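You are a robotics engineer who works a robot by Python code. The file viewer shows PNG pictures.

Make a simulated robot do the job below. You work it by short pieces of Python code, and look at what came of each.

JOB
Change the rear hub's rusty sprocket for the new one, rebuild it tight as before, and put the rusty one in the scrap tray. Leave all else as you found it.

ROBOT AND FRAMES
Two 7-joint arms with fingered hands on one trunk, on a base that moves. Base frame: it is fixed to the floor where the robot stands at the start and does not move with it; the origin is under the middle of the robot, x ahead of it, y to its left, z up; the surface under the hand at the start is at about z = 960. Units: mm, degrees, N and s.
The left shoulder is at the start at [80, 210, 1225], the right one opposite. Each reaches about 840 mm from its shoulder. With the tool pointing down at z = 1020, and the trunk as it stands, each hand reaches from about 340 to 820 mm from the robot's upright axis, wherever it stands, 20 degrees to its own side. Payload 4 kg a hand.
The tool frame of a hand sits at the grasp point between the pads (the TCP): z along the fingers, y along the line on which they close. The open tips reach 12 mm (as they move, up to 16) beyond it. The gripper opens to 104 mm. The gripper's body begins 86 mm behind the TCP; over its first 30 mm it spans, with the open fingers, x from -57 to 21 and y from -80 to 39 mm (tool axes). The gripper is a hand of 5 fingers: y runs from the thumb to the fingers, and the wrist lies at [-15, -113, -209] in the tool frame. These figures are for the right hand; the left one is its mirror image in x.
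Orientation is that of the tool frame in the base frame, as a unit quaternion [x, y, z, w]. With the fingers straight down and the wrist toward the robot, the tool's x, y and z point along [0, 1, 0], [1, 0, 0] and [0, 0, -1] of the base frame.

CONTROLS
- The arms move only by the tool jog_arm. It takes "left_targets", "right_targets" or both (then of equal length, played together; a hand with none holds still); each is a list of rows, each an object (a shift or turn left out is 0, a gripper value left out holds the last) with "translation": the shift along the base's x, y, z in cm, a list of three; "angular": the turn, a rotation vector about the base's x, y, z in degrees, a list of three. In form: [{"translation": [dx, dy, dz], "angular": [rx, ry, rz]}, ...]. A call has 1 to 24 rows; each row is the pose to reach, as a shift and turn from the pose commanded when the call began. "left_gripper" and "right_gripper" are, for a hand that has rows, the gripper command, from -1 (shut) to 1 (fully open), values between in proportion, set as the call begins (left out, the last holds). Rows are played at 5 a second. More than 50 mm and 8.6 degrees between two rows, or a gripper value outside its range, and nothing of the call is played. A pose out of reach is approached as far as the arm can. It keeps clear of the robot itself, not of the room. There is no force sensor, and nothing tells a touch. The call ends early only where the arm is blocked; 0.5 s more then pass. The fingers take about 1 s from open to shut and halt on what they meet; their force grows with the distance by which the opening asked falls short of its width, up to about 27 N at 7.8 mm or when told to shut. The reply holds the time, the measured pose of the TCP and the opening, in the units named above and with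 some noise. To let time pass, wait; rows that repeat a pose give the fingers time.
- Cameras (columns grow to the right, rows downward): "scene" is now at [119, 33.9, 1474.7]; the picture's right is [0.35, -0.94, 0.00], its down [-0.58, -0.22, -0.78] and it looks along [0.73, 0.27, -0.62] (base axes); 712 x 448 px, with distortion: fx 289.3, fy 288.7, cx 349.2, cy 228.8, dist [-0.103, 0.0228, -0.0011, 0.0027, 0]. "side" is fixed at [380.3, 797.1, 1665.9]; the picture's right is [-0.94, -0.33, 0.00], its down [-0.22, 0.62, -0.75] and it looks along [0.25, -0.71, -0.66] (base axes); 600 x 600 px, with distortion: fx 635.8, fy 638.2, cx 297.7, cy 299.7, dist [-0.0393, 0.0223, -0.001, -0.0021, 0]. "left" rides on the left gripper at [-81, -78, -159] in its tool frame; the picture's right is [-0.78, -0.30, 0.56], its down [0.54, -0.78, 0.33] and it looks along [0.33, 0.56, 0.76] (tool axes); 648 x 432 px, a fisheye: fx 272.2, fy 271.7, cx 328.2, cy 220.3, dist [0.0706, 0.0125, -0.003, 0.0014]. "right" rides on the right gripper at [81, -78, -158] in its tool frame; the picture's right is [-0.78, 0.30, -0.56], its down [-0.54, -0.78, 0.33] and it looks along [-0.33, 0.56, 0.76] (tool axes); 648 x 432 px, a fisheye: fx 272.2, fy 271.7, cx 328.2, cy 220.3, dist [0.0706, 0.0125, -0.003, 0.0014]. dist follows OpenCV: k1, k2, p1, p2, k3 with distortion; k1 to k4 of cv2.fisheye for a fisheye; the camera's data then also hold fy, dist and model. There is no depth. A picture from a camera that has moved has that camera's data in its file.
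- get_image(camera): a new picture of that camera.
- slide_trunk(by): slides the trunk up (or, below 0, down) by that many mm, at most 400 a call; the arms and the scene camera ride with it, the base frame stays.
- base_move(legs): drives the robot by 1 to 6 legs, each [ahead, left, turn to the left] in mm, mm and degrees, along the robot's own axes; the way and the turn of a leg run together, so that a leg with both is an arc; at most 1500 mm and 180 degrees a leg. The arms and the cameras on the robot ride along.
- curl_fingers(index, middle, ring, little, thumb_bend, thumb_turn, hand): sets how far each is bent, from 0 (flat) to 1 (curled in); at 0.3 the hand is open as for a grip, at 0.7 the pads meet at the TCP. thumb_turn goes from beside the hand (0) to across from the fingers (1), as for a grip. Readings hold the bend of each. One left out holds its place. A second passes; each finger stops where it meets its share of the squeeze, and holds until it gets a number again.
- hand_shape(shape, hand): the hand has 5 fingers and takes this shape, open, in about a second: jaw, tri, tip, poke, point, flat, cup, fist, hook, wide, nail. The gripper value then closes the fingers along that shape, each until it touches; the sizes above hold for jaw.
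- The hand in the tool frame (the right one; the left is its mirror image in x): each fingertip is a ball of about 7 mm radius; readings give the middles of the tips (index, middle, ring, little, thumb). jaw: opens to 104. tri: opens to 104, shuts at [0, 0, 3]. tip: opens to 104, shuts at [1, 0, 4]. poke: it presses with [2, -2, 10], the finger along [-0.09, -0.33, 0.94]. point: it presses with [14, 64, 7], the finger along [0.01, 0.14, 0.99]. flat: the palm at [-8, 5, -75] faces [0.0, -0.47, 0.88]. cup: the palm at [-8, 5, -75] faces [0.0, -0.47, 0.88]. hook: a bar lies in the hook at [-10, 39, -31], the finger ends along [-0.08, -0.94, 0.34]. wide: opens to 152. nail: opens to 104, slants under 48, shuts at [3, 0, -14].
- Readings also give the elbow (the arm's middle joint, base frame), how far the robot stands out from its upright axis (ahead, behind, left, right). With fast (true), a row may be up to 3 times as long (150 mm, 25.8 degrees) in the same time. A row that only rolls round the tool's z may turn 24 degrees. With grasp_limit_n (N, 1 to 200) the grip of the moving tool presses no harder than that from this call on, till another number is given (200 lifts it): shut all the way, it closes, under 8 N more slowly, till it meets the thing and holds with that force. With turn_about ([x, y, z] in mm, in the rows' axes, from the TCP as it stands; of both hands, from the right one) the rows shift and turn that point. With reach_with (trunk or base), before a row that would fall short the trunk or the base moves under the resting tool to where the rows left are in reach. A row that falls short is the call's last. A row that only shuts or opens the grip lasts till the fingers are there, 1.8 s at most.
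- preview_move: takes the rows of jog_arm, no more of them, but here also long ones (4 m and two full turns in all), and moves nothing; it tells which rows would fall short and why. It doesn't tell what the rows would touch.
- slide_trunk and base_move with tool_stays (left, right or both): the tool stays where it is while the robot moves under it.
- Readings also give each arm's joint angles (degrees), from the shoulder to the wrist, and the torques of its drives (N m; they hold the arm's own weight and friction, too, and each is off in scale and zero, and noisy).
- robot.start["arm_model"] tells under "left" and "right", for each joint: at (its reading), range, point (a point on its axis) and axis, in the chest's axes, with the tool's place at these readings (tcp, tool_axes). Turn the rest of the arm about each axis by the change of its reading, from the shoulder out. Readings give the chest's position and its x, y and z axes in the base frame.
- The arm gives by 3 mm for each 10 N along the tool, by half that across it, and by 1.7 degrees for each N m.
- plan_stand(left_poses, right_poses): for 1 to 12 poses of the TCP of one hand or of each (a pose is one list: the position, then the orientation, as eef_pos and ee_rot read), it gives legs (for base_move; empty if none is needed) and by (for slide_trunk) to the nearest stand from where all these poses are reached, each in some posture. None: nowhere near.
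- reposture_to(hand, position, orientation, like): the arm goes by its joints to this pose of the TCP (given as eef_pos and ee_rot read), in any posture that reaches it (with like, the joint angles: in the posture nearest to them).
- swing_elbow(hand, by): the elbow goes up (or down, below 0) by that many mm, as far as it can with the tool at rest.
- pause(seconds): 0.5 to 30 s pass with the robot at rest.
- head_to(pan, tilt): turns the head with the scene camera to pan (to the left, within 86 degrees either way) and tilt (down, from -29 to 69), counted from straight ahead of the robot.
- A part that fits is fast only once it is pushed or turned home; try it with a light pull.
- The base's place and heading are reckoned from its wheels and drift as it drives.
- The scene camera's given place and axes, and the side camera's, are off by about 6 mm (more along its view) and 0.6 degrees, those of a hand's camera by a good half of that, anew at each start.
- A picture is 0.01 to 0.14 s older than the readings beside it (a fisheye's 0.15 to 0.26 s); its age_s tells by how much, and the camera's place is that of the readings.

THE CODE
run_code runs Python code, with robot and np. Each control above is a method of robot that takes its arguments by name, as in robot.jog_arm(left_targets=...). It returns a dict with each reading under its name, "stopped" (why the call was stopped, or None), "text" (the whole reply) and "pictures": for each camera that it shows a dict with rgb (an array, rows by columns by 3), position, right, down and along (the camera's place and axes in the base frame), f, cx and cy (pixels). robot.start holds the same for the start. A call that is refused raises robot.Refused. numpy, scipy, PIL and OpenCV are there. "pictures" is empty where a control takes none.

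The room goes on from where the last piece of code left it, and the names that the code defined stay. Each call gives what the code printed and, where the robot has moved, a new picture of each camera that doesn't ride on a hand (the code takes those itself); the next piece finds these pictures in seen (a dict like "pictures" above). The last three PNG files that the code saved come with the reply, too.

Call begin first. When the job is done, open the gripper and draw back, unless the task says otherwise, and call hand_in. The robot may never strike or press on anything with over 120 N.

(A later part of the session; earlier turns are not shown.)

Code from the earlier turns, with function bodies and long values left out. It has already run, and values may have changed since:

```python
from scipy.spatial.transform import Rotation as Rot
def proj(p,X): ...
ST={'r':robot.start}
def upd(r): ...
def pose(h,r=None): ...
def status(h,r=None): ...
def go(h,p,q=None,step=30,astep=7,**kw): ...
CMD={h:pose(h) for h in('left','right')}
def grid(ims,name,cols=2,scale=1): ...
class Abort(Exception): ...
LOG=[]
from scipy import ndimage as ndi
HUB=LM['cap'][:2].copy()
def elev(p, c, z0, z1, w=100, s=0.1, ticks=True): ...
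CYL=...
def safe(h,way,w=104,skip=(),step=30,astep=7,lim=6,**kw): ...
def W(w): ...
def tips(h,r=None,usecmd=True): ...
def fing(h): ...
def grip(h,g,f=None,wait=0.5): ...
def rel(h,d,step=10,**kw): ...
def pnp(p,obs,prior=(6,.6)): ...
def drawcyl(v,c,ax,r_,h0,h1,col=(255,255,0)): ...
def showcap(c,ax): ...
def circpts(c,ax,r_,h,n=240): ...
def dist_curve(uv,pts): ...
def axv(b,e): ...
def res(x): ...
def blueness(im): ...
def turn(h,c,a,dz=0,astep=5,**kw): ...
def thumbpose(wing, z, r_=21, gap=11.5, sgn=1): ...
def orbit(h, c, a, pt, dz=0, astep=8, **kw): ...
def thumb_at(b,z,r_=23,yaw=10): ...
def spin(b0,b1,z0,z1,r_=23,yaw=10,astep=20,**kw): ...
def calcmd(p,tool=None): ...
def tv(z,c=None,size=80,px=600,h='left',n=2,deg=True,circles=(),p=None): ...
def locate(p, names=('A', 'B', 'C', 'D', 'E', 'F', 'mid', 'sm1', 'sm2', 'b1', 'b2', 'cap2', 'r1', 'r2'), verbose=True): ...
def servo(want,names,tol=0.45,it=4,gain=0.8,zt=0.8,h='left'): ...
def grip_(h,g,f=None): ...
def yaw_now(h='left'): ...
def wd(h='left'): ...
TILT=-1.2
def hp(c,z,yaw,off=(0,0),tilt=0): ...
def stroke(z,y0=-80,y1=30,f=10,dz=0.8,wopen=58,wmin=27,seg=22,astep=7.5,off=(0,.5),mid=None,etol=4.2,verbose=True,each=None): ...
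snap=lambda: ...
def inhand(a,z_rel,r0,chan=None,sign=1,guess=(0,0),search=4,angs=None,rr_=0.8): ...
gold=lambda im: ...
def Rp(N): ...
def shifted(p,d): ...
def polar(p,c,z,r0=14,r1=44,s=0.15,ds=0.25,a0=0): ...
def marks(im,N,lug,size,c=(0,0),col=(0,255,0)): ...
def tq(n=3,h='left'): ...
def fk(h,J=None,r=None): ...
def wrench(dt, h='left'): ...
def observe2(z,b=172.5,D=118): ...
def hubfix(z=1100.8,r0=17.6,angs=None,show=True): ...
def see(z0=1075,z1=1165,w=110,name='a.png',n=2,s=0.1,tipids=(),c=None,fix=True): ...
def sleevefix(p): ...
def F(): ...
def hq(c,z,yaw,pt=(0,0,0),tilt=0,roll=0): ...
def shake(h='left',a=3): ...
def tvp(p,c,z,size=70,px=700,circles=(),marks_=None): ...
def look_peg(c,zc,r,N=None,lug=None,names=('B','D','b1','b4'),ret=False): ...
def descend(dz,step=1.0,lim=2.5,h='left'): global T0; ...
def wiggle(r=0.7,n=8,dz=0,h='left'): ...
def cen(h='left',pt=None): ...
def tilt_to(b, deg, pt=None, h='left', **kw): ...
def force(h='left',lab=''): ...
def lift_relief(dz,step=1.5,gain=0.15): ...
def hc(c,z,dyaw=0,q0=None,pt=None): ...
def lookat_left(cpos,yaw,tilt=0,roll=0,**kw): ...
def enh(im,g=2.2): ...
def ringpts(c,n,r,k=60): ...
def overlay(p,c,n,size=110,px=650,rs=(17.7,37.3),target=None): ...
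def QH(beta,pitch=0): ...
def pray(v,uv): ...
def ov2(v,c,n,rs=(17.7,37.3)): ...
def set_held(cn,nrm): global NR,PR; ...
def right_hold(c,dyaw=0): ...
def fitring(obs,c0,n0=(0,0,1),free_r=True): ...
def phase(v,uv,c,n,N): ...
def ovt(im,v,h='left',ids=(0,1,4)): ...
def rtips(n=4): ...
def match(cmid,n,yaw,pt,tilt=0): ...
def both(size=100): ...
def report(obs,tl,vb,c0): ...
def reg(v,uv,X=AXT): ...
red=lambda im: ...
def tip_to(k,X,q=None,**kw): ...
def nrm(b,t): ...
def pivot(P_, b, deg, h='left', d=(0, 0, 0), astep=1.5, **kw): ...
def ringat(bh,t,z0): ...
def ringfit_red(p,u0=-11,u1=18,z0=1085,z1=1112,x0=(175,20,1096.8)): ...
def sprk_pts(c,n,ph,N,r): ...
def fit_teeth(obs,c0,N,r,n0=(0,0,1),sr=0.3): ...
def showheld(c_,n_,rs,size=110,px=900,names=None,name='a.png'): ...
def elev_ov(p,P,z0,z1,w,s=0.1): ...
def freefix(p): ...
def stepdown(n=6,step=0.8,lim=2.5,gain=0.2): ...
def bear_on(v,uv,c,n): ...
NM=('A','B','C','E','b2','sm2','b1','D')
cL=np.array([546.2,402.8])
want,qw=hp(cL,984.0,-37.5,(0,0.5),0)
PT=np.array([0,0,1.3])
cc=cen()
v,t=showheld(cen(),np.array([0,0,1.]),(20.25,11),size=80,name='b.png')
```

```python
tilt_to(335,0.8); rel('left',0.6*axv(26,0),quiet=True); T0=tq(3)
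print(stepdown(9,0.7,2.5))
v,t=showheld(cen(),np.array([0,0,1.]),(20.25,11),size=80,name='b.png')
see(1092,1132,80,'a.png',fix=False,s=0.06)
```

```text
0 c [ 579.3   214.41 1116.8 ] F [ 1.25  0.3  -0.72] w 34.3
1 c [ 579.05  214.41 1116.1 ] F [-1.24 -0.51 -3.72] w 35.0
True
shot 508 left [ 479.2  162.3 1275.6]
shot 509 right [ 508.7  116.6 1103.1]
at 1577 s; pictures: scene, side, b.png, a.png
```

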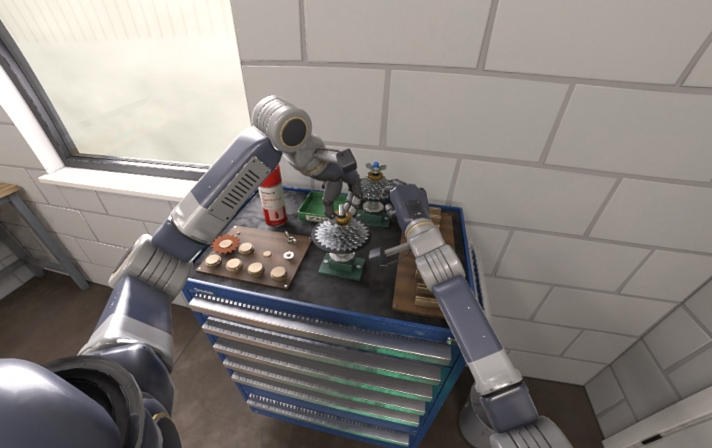

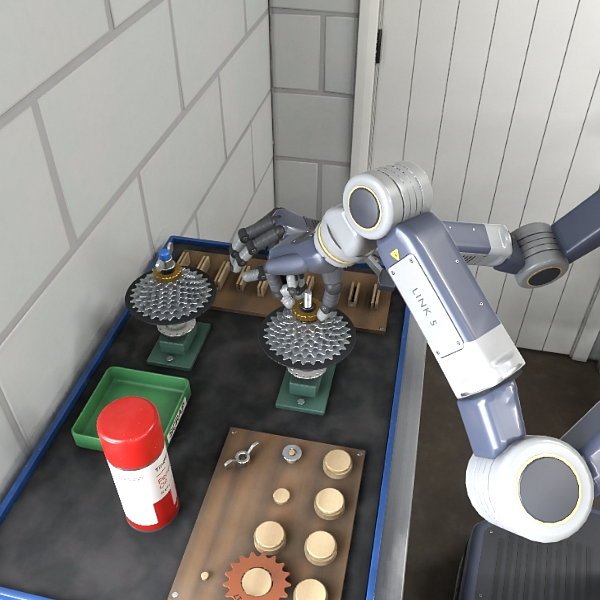

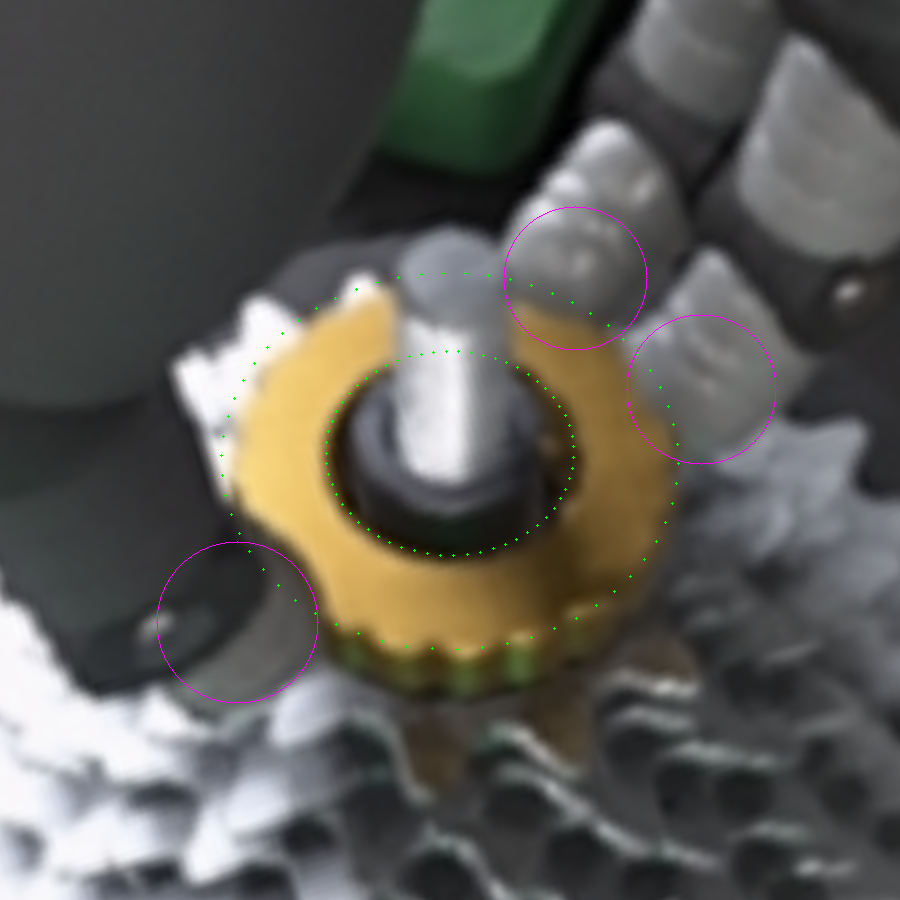

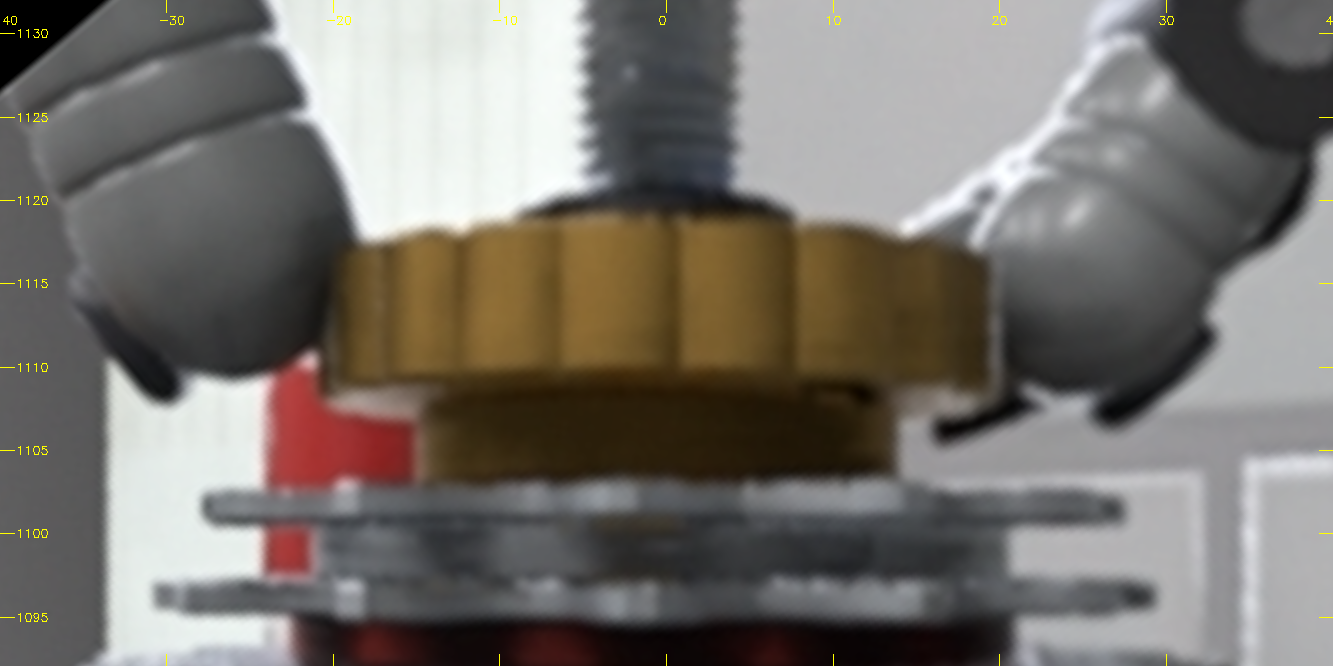

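```python
C0=cen()[:2].copy(); print(C0); ims=[]
def tr(a,dz=0):
    turn('left',C0,a,dz=dz,astep=5,atol=4,quiet=True); r=ST['r']; print('yaw %.0f'%yaw_now(),'w',wd(),'err',pose('left')[0]-CMD['left'][0],'tq',r['left_joint torques'][4:])
rel('left',[0,0,0.3],quiet=True)
tr(25); tr(25); ims.append(see(1095,1125,70,None,fix=False,n=1))
for k in range(6):
    tr(-22,-0.1)
    if wd()<29: raise Abort('slip')
    if k%2==1: ims.append(see(1095,1125,70,None,fix=False,n=1))
grid(ims,'a.png',2)
v,t=showheld(cen(),np.array([0,0,1.]),(20.25,11),size=80,name='b.png')
```

```text
[579.05 214.41]
yaw 5 w 31.9 err [-0.77 -0.21  0.6 ] tq [-0.54, 0.05, 0.03]
yaw 30 w 32.5 err [-0.67  0.58  0.9 ] tq [-0.3, -0.43, 0.14]
shot 510 right [ 509.9  116.6 1102.6]
yaw 8 w 32.9 err [0.03 1.69 1.4 ] tq [0.22, 0.29, -0.16]
yaw -14 w 33.4 err [0.93 0.19 0.1 ] tq [0.47, 0.57, -0.08]
shot 511 right [ 509.7  118.6 1102.9]
yaw -36 w 33.4 err [0.93 0.   0.  ] tq [0.55, 0.29, -0.08]
yaw -58 w 33.4 err [ 0.84 -0.1   0.1 ] tq [0.66, -0.14, -0.09]
shot 512 right [ 510.2  118.2 1102.8]
yaw -80 w 33.4 err [ 0.65 -0.19  0.3 ] tq [0.86, -0.41, 0.0]
yaw -102 w 33.4 err [ 0.65 -1.89  0.8 ] tq [0.72, -0.28, 0.08]
shot 513 right [ 509.5  116.8 1102.8]
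shot 514 left [ 515.   305.1 1277.4]
at 1588 s; pictures: scene, side, a.png, b.png
```

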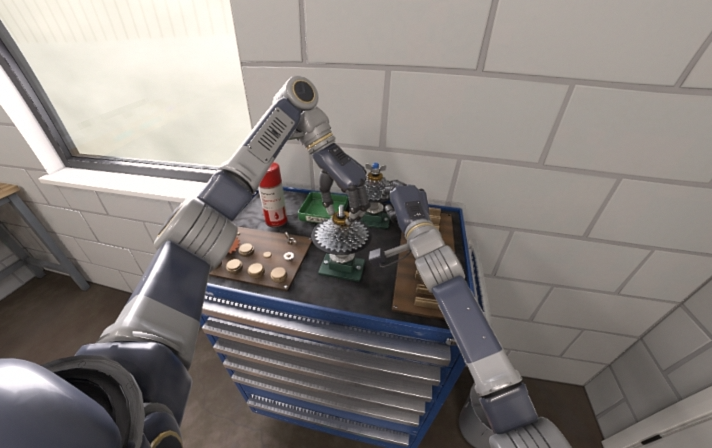

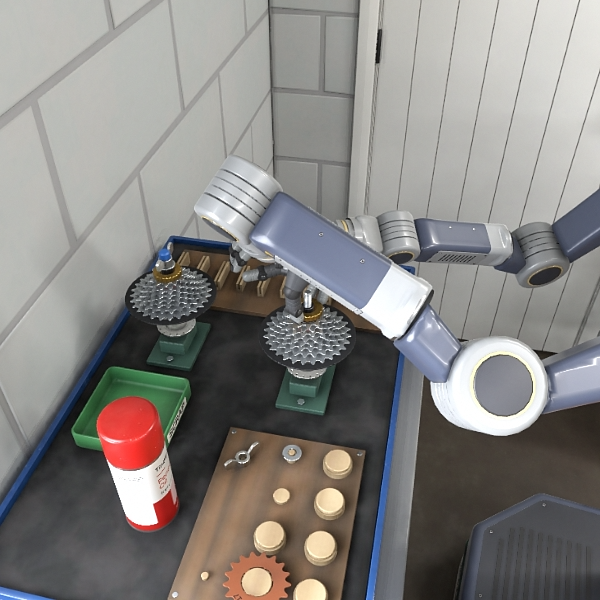

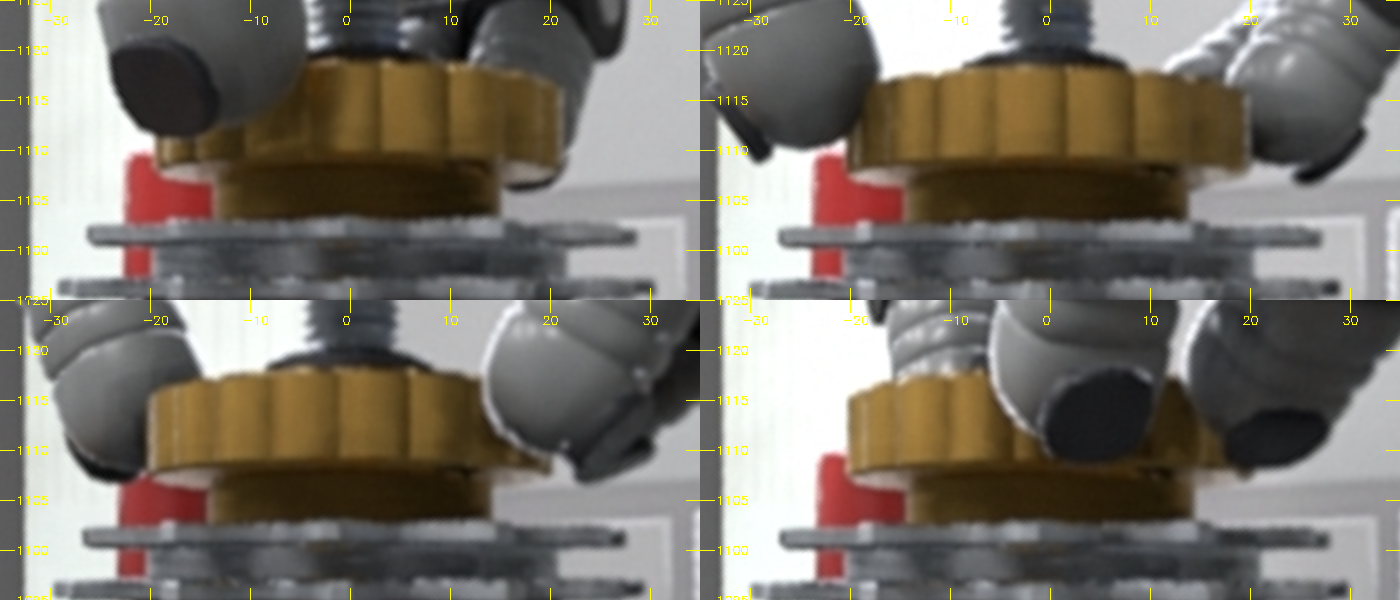

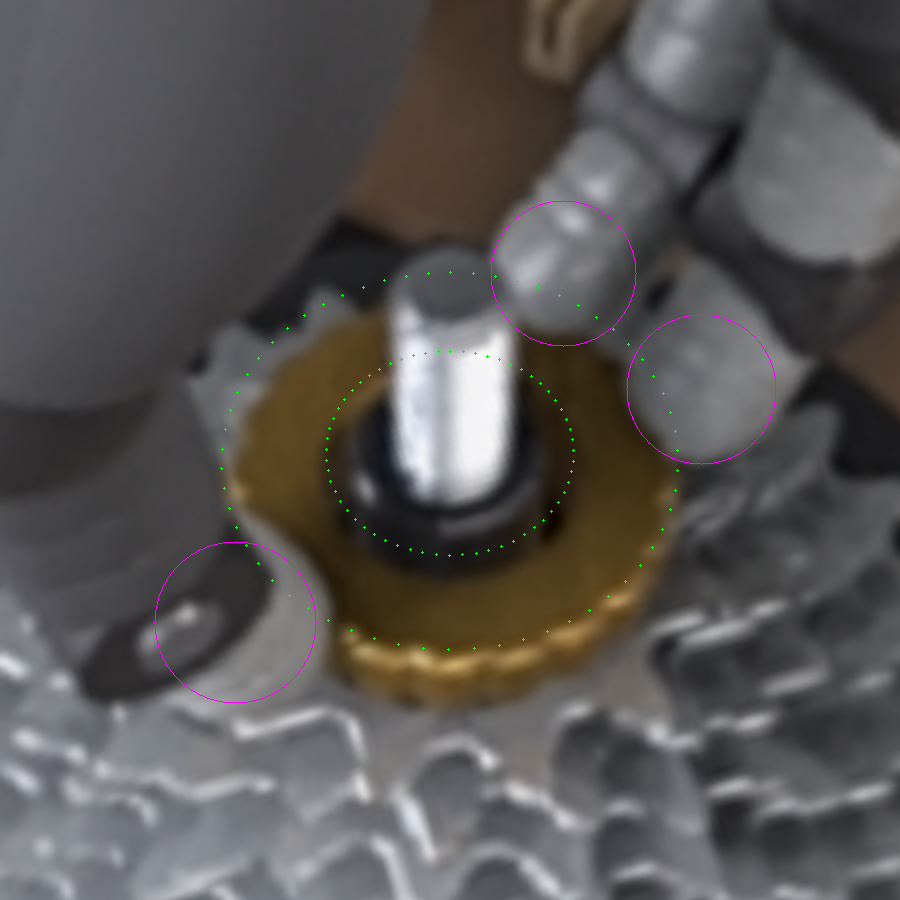

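```python
def goldtop(p):
    # height of the lockring's near top and bottom edge and of the top sprocket, from the side view
    s=0.05; z1=1124; im=elev(p,HUB,1096,z1,64,s,False).astype(float); g=(im[...,0]-im[...,2])/(im[...,0]+20)
    col=g[:,640-100:640+100].mean(1); col=ndi.gaussian_filter1d(col,2); ys=np.where(col>0.3)[0]; zt=z1-ys.min()*s; zb=z1-ys.max()*s
    cz=p['position'][2]; D_=np.linalg.norm(HUB-p['position'][:2]); top=cz+(zt-cz)*(D_-20)/D_; s1=cz+(zb-cz)*(D_-26)/D_
    return top,s1,top-s1
def gapshot(name=None):
    im=see(1095,1125,70,name,fix=False,n=2); print('ring top, s1 top, diff',np.round(goldtop(ST['obs']),2)); return im
ims=[]; Z=1116.8; NS=0
def mid_(): pass
for k in range(4):
    stroke(Z,35,-95,f=8,dz=-0.35,wopen=52,seg=26,verbose=(k==0)); Z-=0.35; NS+=1
    grip_('left',W(52)); ims.append(gapshot())
grid(ims,'a.png',2)
```

```text
yaw 9 w 32.7 err [ 0.93  0.73 -0.52] thumb [0.1, -23.6, 3.0] tq [0.62, 0.36, -0.11]
  yaw -17 w 32.6 err [ 1.42  0.41 -0.65] thumb [1.5, -23.4, 2.9] tq [0.72, 0.31, -0.08]
  yaw -43 w 32.7 err [ 1.6   0.41 -0.08] thumb [1.3, -24.8, 3.5] tq [1.26, 0.42, 0.04]
  yaw -69 w 32.7 err [ 1.72 -0.02 -0.31] thumb [1.3, -24.8, 3.5] tq [1.16, -0.39, 0.02]
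  yaw -95 w 32.8 err [ 2.59 -0.25 -0.14] thumb [1.3, -24.8, 3.5] tq [1.01, -0.75, 0.11]
shot 515 right [ 510.2  117.5 1103.3]
ring top, s1 top, diff [1113.86 1102.55   11.32]
shot 516 right [ 510.2  117.5 1103.3]
ring top, s1 top, diff [1113.36 1102.55   10.82]
shot 517 right [ 510.2  117.5 1103.3]
ring top, s1 top, diff [1112.2  1102.58    9.62]
shot 518 right [ 510.2  117.5 1103.3]
ring top, s1 top, diff [1112.82 1102.58   10.24]
at 1658 s; pictures: scene, side, a.png
```

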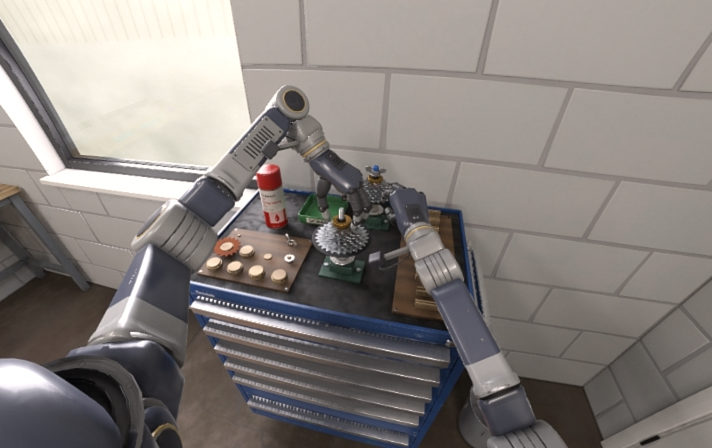

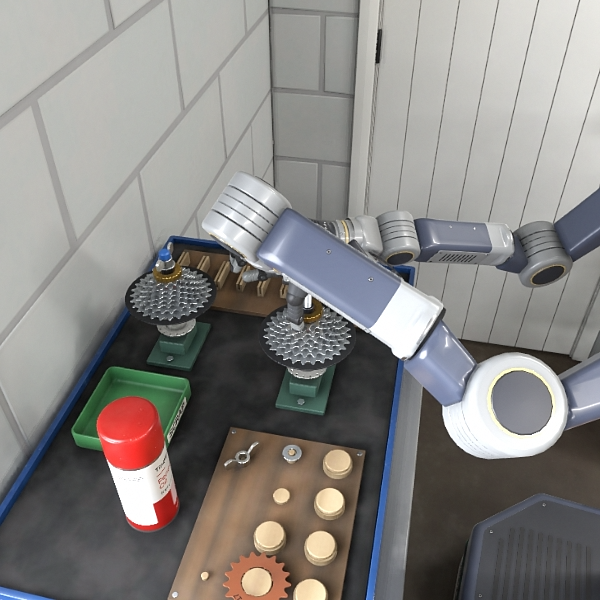

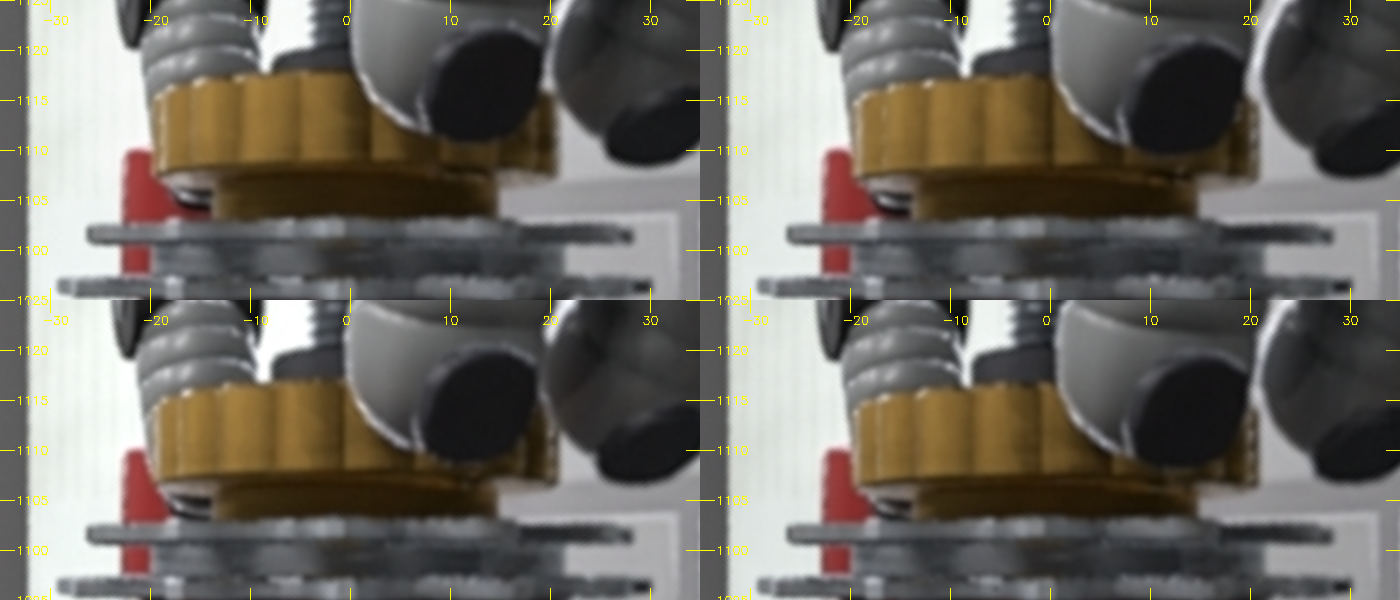

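```python
for i,(h,ps_,r) in enumerate(LOG):
    if h=='left' and np.hypot(*(ps_[0][:2]-HUB))<4 and 1105<ps_[0][2]<1119 and r['t']<700 and r['left_width']<42:
        v_=ps_[1].apply([0,1,0]); 
        print(i,r['t'],'z %.1f yaw %.0f'%(ps_[0][2],np.degrees(np.arctan2(v_[1],v_[0]))),'w',r['left_width'],'err',np.round(np.array(r['left_eef_pos'])-ps_[0],1),'aerr',np.round(np.degrees((Rot.from_quat(r['left_ee_rot'])*ps_[1].inv()).as_rotvec()),1),'tq',r['left_joint torques'][4:])
        cnt=globals().get('cnt',0)+1
        if cnt>55: break
cnt=0
```

```text
129 334.2 z 1112.0 yaw -80 w 30.1 err [-1.5  0.8  0.5] aerr [-0.3 -0.1  0.1] tq [0.4, 0.44, -0.06]
130 335.8 z 1112.0 yaw -70 w 29.0 err [-1.2 -0.5 -0.9] aerr [-0.1 -0.  -0.8] tq [-0.22, 1.38, 0.14]
131 337.6 z 1112.0 yaw -60 w 29.0 err [-1.   1.1  0. ] aerr [-0.3 -0.1 -0.9] tq [0.38, 0.69, 0.48]
132 339.5 z 1112.0 yaw -50 w 28.3 err [ 0.8  1.  -0.8] aerr [-0.3 -0.2 -0.1] tq [1.19, 0.13, 0.29]
133 341.4 z 1112.0 yaw -40 w 29.8 err [-0.5 -0.9  0.3] aerr [-0.2 -0.4 -0.2] tq [-1.0, 0.84, -0.06]
134 343.0 z 1112.0 yaw -30 w 28.9 err [-2.  -1.7 -0.6] aerr [-0.2 -0.4 -0.8] tq [-1.08, 0.26, -0.03]
135 346.5 z 1112.8 yaw 45 w 16.9 err [ 8.4 -2.   1.2] aerr [ 0.1 -1.   0.3] tq [2.36, -4.2, -0.86]
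143 367.3 z 1112.0 yaw -80 w 36.0 err [ 0.3 -0.2 -0.7] aerr [-0.5  0.1 -0. ] tq [0.22, 0.17, -0.1]
144 369.4 z 1112.2 yaw -40 w 35.0 err [-0.2 -2.2 -0.7] aerr [-0.5 -0.3 -0.3] tq [-0.92, 0.54, -0.04]
145 370.9 z 1112.3 yaw 0 w 35.6 err [ 1.4 -1.9 -0.2] aerr [-0.5 -0.5 -0.3] tq [-1.44, -0.68, -0.2]
146 372.7 z 1112.5 yaw 40 w 31.2 err [  5.8 -13.9   0.3] aerr [-0.7 -0.7 -2. ] tq [-1.54, -6.85, -0.77]
147 374.9 z 1112.5 yaw 5 w 31.7 err [ 0.3 -6.6  1.8] aerr [ 0.  -0.5 -0.4] tq [-2.4, -2.26, -0.8]
154 387.2 z 1113.7 yaw -80 w 34.2 err [-0.2  0.1  0.7] aerr [-0.3  0.1  0.1] tq [0.66, 0.3, -0.02]
155 388.8 z 1113.8 yaw -58 w 34.1 err [-0.2  0.3  0.9] aerr [-0.4  0.1 -0.1] tq [0.34, 0.74, -0.11]
156 389.9 z 1114.0 yaw -36 w 34.1 err [-0.3  0.3  0.7] aerr [-0.2 -0.3  0. ] tq [-0.29, 0.1, -0.01]
157 390.8 z 1114.2 yaw -14 w 33.7 err [ 0.7 -0.9  0.1] aerr [-0.4 -0.4  0.2] tq [-0.84, 0.11, -0.08]
158 391.9 z 1114.3 yaw 8 w 33.5 err [ 1.  -0.6  0.1] aerr [-0.2 -0.2  0.3] tq [-1.07, -0.4, -0.11]
159 392.8 z 1114.5 yaw 30 w 32.0 err [ 2.  -1.5  0.4] aerr [-0.2 -0.1  0.3] tq [-0.93, -0.45, -0.04]
163 402.1 z 1113.8 yaw -80 w 34.5 err [-1.2 -0.   0.5] aerr [-0.2  0.1 -0. ] tq [0.58, 0.3, -0.01]
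164 404.2 z 1114.0 yaw -43 w 33.2 err [-0.1 -0.3  0.3] aerr [-0.2 -0.2  0. ] tq [-0.15, 0.76, -0.12]
165 405.6 z 1114.3 yaw -7 w 33.7 err [ 0.2 -0.2 -0.2] aerr [-0.3 -0.2 -0.3] tq [-0.74, -0.97, -0.22]
166 407.2 z 1114.5 yaw 30 w 32.8 err [ 0.7 -2.3  0.2] aerr [-0.1 -0.3 -0.1] tq [-0.36, -1.58, -0.42]
170 416.8 z 1114.3 yaw -80 w 31.7 err [-1.2 -0.4  0.5] aerr [-0.5  0.1 -0.2] tq [0.31, 0.27, -0.05]
171 418.8 z 1114.5 yaw -43 w 31.9 err [-0.4  0.2  0.8] aerr [-0.4 -0.1 -0.4] tq [-0.36, 0.2, -0.09]
172 420.1 z 1114.8 yaw -7 w 32.2 err [ 0.  -0.   0.6] aerr [-0.3 -0.1 -0.3] tq [-0.7, -0.52, -0.17]
173 421.7 z 1115.0 yaw 30 w 32.7 err [-0.2 -0.6  2.4] aerr [ 0.1 -0.2 -0.2] tq [-0.47, -1.4, -0.37]
177 431.5 z 1114.8 yaw -80 w 33.5 err [ 1.  1. -1.] aerr [-0.4  0.1  0.2] tq [0.97, 0.48, 0.05]
178 433.6 z 1115.0 yaw -43 w 33.9 err [-0.9 -0.1 -0.8] aerr [-0.3  0.   0.1] tq [-0.29, 1.42, -0.03]
179 434.9 z 1115.3 yaw -7 w 33.5 err [ 0.2 -1.  -1.1] aerr [-0.4 -0.1  0.2] tq [-1.74, 0.98, -0.01]
180 436.4 z 1115.5 yaw 30 w 33.5 err [ 1.4 -1.4 -1. ] aerr [-0.3 -0.2  0.1] tq [-2.61, -0.62, -0.02]
181 437.6 z 1118.0 yaw 30 w 33.5 err [ 1.2 -1.4 -3.2] aerr [-0.3 -0.2  0.1] tq [-2.26, -0.74, -0.04]
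182 438.9 z 1115.5 yaw 30 w 33.5 err [ 1.1 -1.4 -1.1] aerr [-0.3 -0.3 -0. ] tq [-1.94, -0.71, -0.1]
186 447.7 z 1115.3 yaw -80 w 32.6 err [ 0.6 -1.1 -0.3] aerr [-0.2 -0.   0.2] tq [0.55, 0.75, -0.1]
187 449.6 z 1115.5 yaw -43 w 32.3 err [-0.4 -1.3 -0.1] aerr [-0.4 -0.  -0.2] tq [-0.63, 0.99, -0.07]
188 451.0 z 1115.7 yaw -7 w 32.2 err [ 0.2 -0.7 -2.5] aerr [-0.2 -0.2 -0.1] tq [-0.96, -0.1, -0.1]
189 452.3 z 1115.9 yaw 30 w 32.2 err [ 1.3 -3.2  0.2] aerr [-0.  -0.2 -0.2] tq [-1.52, -0.69, -0.09]
193 461.3 z 1115.7 yaw -80 w 33.0 err [-0.8 -0.1 -0. ] aerr [-0.3  0.2  0.2] tq [0.61, 0.24, 0.0]
194 463.3 z 1115.9 yaw -43 w 32.7 err [ 0.5 -1.9 -0.6] aerr [-0.3 -0.1 -0.3] tq [-0.09, 0.29, -0.02]
195 464.7 z 1116.1 yaw -7 w 31.3 err [ 1.1 -1.4 -0.5] aerr [-0.4 -0.3 -0.1] tq [-0.68, -0.2, -0.09]
196 466.1 z 1116.3 yaw 30 w 33.2 err [ 1.1 -0.9  0.1] aerr [ 0.1 -0.3 -0.2] tq [-0.54, -1.43, -0.29]
197 467.4 z 1118.8 yaw 30 w 33.9 err [ 1.3 -1.1 -1.9] aerr [ 0.1 -0.3 -0. ] tq [-0.83, -1.02, -0.28]
198 468.6 z 1116.3 yaw 30 w 31.6 err [ 1.  -1.   0.6] aerr [ 0.  -0.4 -0. ] tq [-0.47, -1.07, -0.46]
202 477.5 z 1115.6 yaw -80 w 34.6 err [-0.7  1.4 -0.7] aerr [-0.3  0.1  0.1] tq [0.63, 0.52, -0.01]
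203 479.4 z 1115.7 yaw -43 w 34.7 err [ 0.4 -0.7 -0.3] aerr [-0.3  0.  -0. ] tq [-0.1, 0.95, -0.11]
204 480.9 z 1115.9 yaw -7 w 33.6 err [-0.3 -1.   0. ] aerr [-0.  -0.3  0.2] tq [-0.96, -0.12, -0.12]
205 482.3 z 1116.0 yaw 30 w 33.6 err [ 0.8 -2.   0.2] aerr [-0.2 -0.6 -0. ] tq [-1.06, -0.74, -0.09]
209 491.5 z 1115.9 yaw -80 w 32.9 err [-0.1 -0.1 -1.7] aerr [-0.1 -0.1 -0. ] tq [0.46, 0.32, -0.08]
210 493.5 z 1116.0 yaw -43 w 32.7 err [ 0.1 -1.2 -0.7] aerr [-0.1 -0.2  0. ] tq [-0.63, 0.45, -0.14]
211 495.0 z 1116.2 yaw -7 w 32.7 err [ 1.5 -0.9 -2.3] aerr [-0.3 -0.1 -0.2] tq [-0.93, 0.11, -0.09]
212 496.3 z 1116.3 yaw 30 w 32.7 err [ 1.5 -0.8 -2.1] aerr [ 0.  -0.1 -0. ] tq [-0.95, -0.84, -0.14]
216 505.4 z 1116.2 yaw -80 w 34.2 err [ 0.4 -0.  -2.1] aerr [-0.4  0.2 -0.2] tq [0.45, 0.39, -0.07]
217 507.4 z 1116.3 yaw -43 w 34.4 err [ 0.2 -1.1 -0.4] aerr [-0.2  0.1 -0. ] tq [-0.1, 0.42, -0.01]
218 508.8 z 1116.5 yaw -7 w 34.6 err [ 0.8 -0.8 -0.5] aerr [ 0.1 -0.3 -0.1] tq [-0.75, -0.31, -0.1]
219 510.3 z 1116.6 yaw 30 w 34.8 err [ 0.3 -0.5 -1.8] aerr [ 0.1 -0.3  0.2] tq [-0.74, -0.67, -0.12]
221 513.0 z 1116.6 yaw 30 w 32.9 err [ 1.8 -0.1 -1.4] aerr [-0.1 -0.1 -0. ] tq [-0.53, -0.95, -0.32]
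225 521.1 z 1116.6 yaw -80 w 32.8 err [-1.2 -0.7 -1.1] aerr [ 0.2  0.  -0. ] tq [0.72, 0.43, -0.06]
at 1658 s; pictures: none, as the robot has not moved
```

```python
ims=[]
for k in range(6):
    stroke(max(Z,1114.4),30,-88,f=8,dz=-0.3 if Z>1114.7 else 0,wopen=52,seg=30,verbose=(k==5)); Z-=0.3; NS+=1
    grip_('left',W(52)); ims.append(see(1095,1125,70,None,fix=False,n=2))
grid(ims,'a.png',2); print(Z)
```

```text
shot 519 right [ 510.2  117.5 1103.3]
shot 520 right [ 510.2  117.5 1103.3]
shot 521 right [ 510.2  117.5 1103.3]
shot 522 right [ 510.2  117.5 1103.3]
Traceback (most recent call last):
  File "code250", line 3, in <module>
    stroke(max(Z,1114.4),30,-88,f=8,dz=-0.3 if Z>1114.7 else 0,wopen=52,seg=30,verbose=(k==5)); Z-=0.3; NS+=1
    ~~~~~~^^^^^^^^^^^^^^^^^^^^^^^^^^^^^^^^^^^^^^^^^^^^^^^^^^^^^^^^^^^^^^^^^^^^^^^^^^^^^^^^^^^^
  File "code65", line 17, in stroke
    if wd()<wmin or np.hypot(*e[:2])>etol: raise Abort('grip slipped or caught')
                                           ^^^^^^^^^^^^^^^^^^^^^^^^^^^^^^^^^^^^^
Abort: grip slipped or caught
at 1728 s; pictures: scene, side
```

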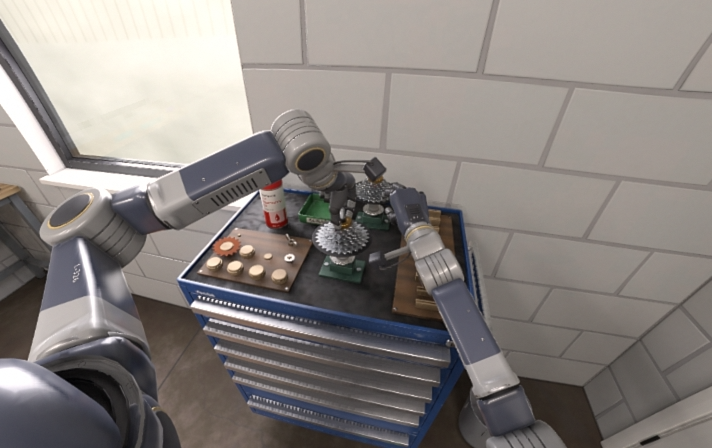

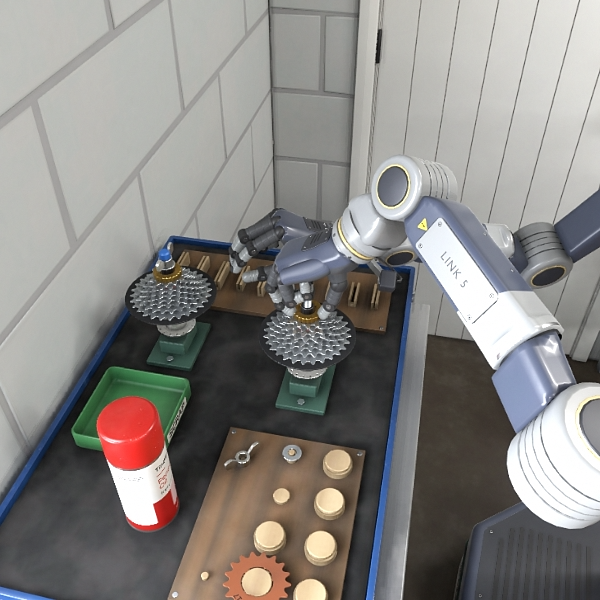

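```python
status('left'); fing('left'); print(yaw_now(), CMD['left'][0])
ims.append(see(1095,1125,70,None,fix=False,n=2)); grid(ims,'a.png',2)
v,t=showheld(cen(),np.array([0,0,1.]),(20.25,11),size=80,name='b.png')
```

```text
left t 1727.8 pos [ 577.5  214.3 1111.7] err [ 0.04 -0.14 -2.69] aerr [0.15 0.23 0.23] w 26.8 J [48.1, 95.5, -74.4, 91.6, 69.1, -78.2, 44.9] stopped None
w 26.8 tips [[-9.0, 21.1, 4.5], [9.0, 20.1, 4.5], [26.4, -3.8, -64.7], [36.9, -5.6, -71.4], [0.0, -20.0, 3.6]] bend [0.59, 0.6, 1.0, 1.0, 0.59, 1.0] tq [-0.76, 18.32, 8.07, 1.46, 0.08, 1.18, 0.06]
0.4999999999999893 [ 577.46  214.44 1114.39]
shot 523 right [ 510.3  117.7 1103.1]
shot 524 left [ 496.4  132.  1269.2]
at 1728 s; pictures: scene, side, a.png, b.png
```

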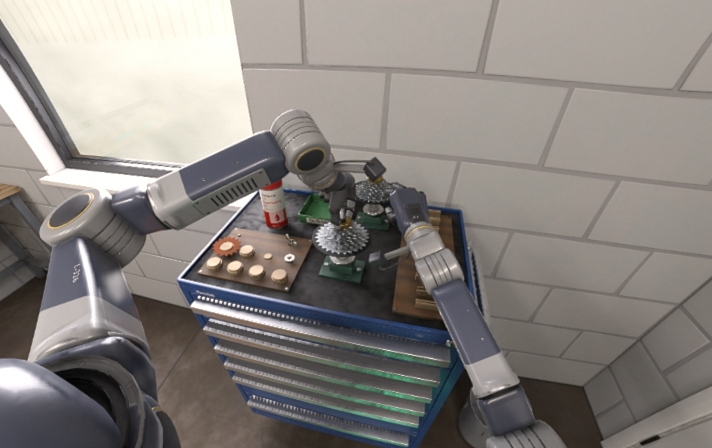

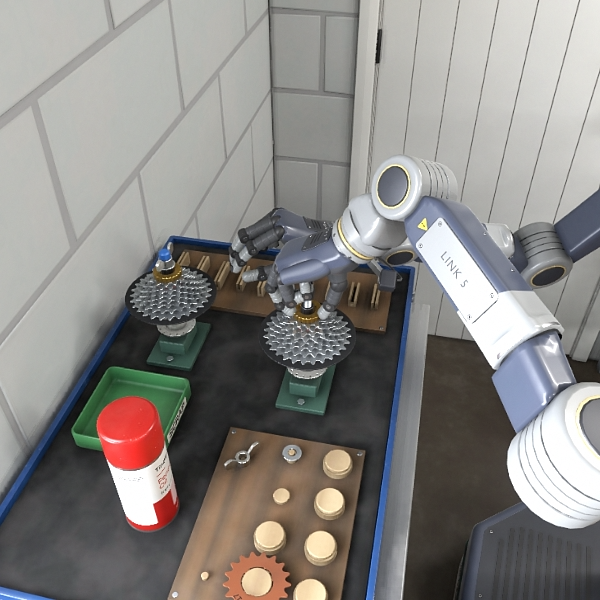

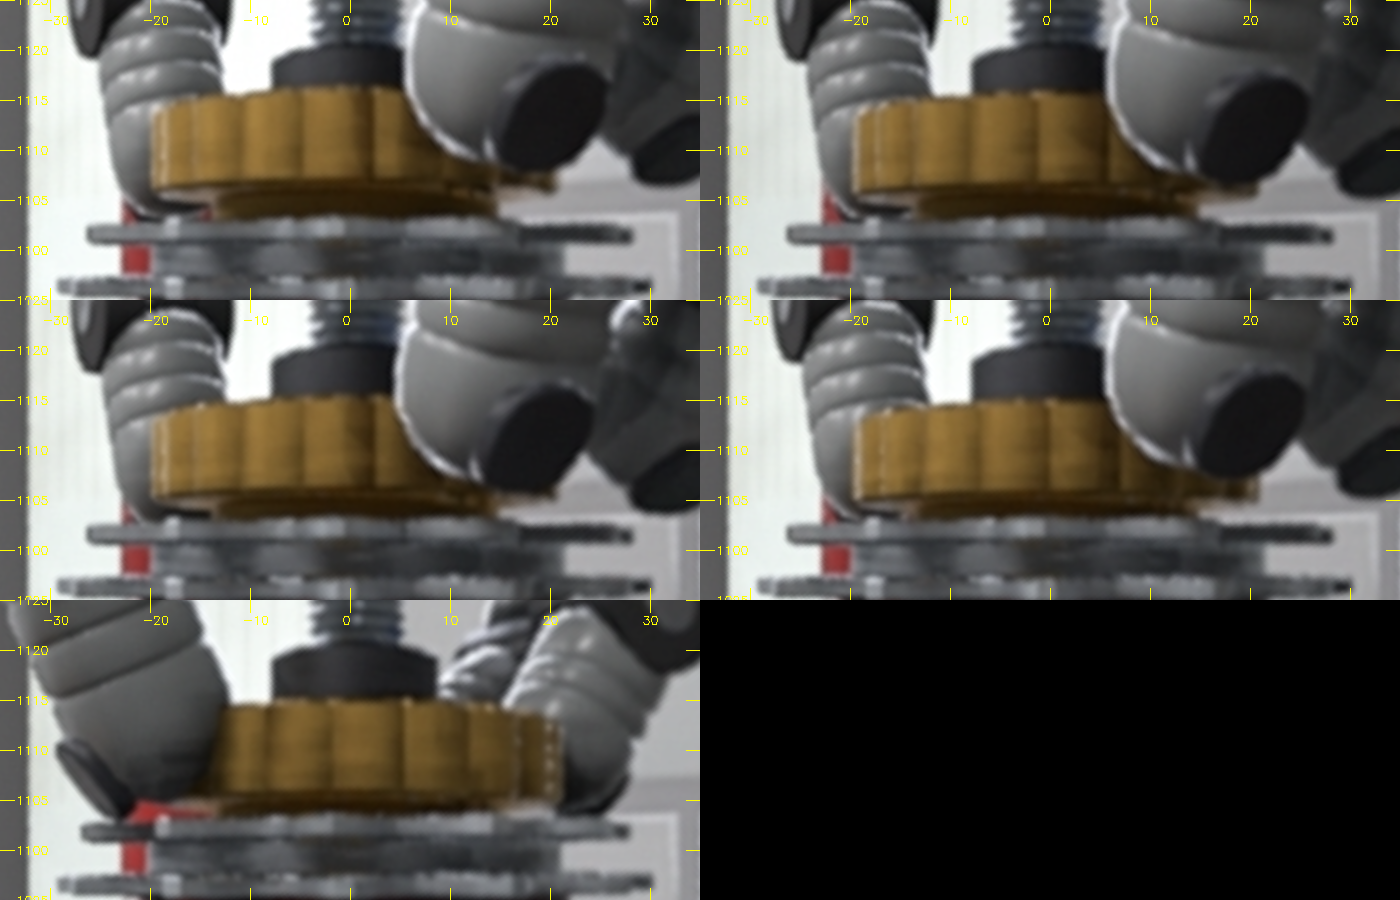

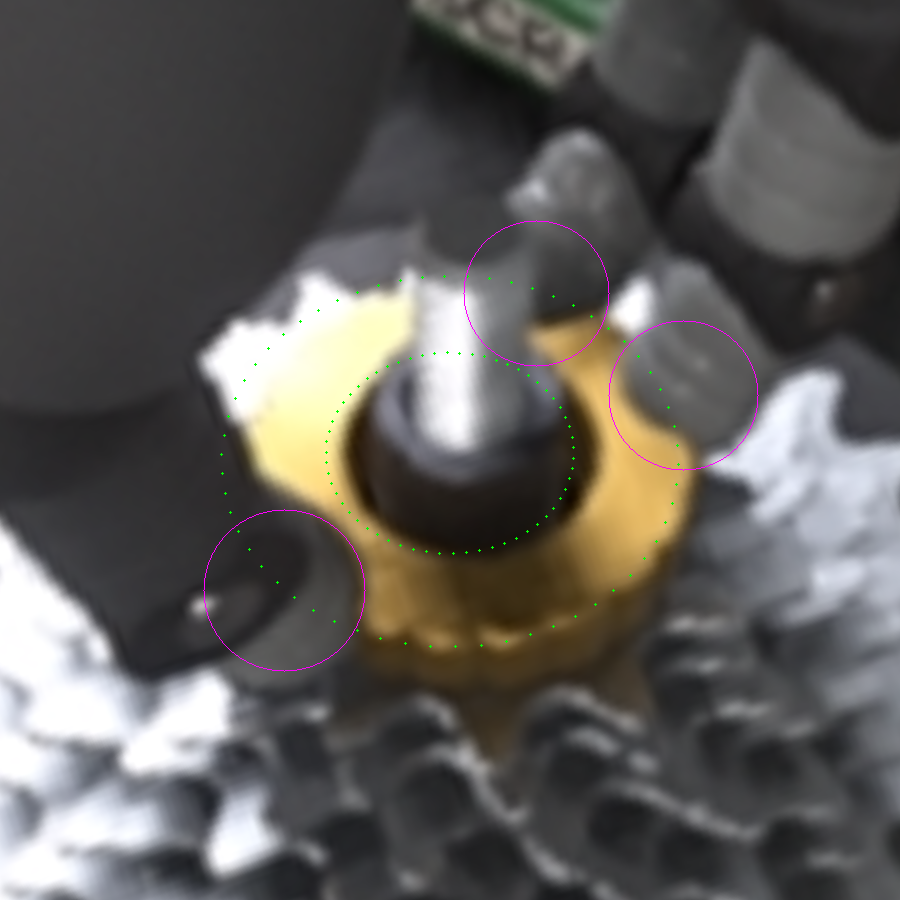

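```python
grip('left',W(52),8); status('left')
ims=[see(1095,1125,70,None,fix=False,n=2)]
go('left',*hp(HUB+[1,0],1116,0,(0,.5),TILT),step=1.5,quiet=True); status('left')
ims.append(see(1095,1125,70,None,fix=False,n=2))
grip('left',-1,8); status('left'); ims.append(see(1095,1125,70,None,fix=False,n=2))
turn('left',HUB+[1,0],-25,astep=5,atol=4); fing('left'); ims.append(see(1095,1125,70,None,fix=False,n=2))
grid(ims,'a.png',2)
```

```text
w 51.3 tips [[-8.0, 32.7, 4.3], [8.5, 34.1, 4.0], [24.4, -7.4, -54.9], [36.5, -8.1, -61.8], [0.3, -34.4, 5.1]] bend [0.5, 0.49, 0.95, 0.96, 0.52, 1.0] tq [0.03, 18.4, 7.85, 0.13, -0.68, 0.81, 0.0]
left t 1730.3 pos [ 577.3  214.5 1112.4] err [-0.16  0.06 -1.99] aerr [-0.01  0.07  0.31] w 51.3 J [48.1, 95.5, -74.4, 91.7, 69.0, -78.2, 45.0] stopped None
shot 525 right [ 510.2  117.5 1103.3]
left t 1731.1 pos [ 577.9  215.6 1115.5] err [-0.56  1.15 -0.49] aerr [-0.    0.23  0.32] w 51.3 J [48.0, 95.5, -74.0, 91.2, 69.5, -78.1, 44.1] stopped None
shot 526 right [ 510.2  117.4 1103.3]
w 30.8 tips [[-9.0, 24.2, 4.1], [9.0, 23.6, 3.9], [25.3, -5.9, -64.2], [36.4, -6.0, -69.9], [0.4, -24.3, 2.7]] bend [0.57, 0.57, 1.0, 1.0, 0.58, 1.0] tq [-0.05, 18.4, 7.87, 0.62, -0.58, 0.81, 0.02]
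left t 1733.3 pos [ 578.   215.8 1115.3] err [-0.46  1.35 -0.69] aerr [-0.    0.23  0.32] w 30.8 J [48.1, 95.5, -74.1, 91.2, 69.4, -78.1, 44.1] stopped None
shot 527 right [ 510.2  117.5 1103.3]
left t 1734.7 pos [ 579.7  215.5 1115. ] err [ 1.19  0.84 -0.99] aerr [ 0.26 -0.02 -0.06] w 33.2 J [50.6, 89.9, -69.3, 86.2, 81.5, -72.8, 9.9] stopped None
w 33.2 tips [[-8.4, 24.5, 4.3], [9.1, 22.8, 3.8], [25.7, -5.5, -66.3], [37.1, -5.8, -70.8], [0.4, -24.3, 2.7]] bend [0.57, 0.58, 1.0, 1.0, 0.57, 1.0] tq [-0.48, 18.16, 8.2, 1.65, 0.44, 0.9, -0.07]
shot 528 right [ 510.3  117.7 1103. ]
at 1735 s; pictures: scene, side, a.png
```

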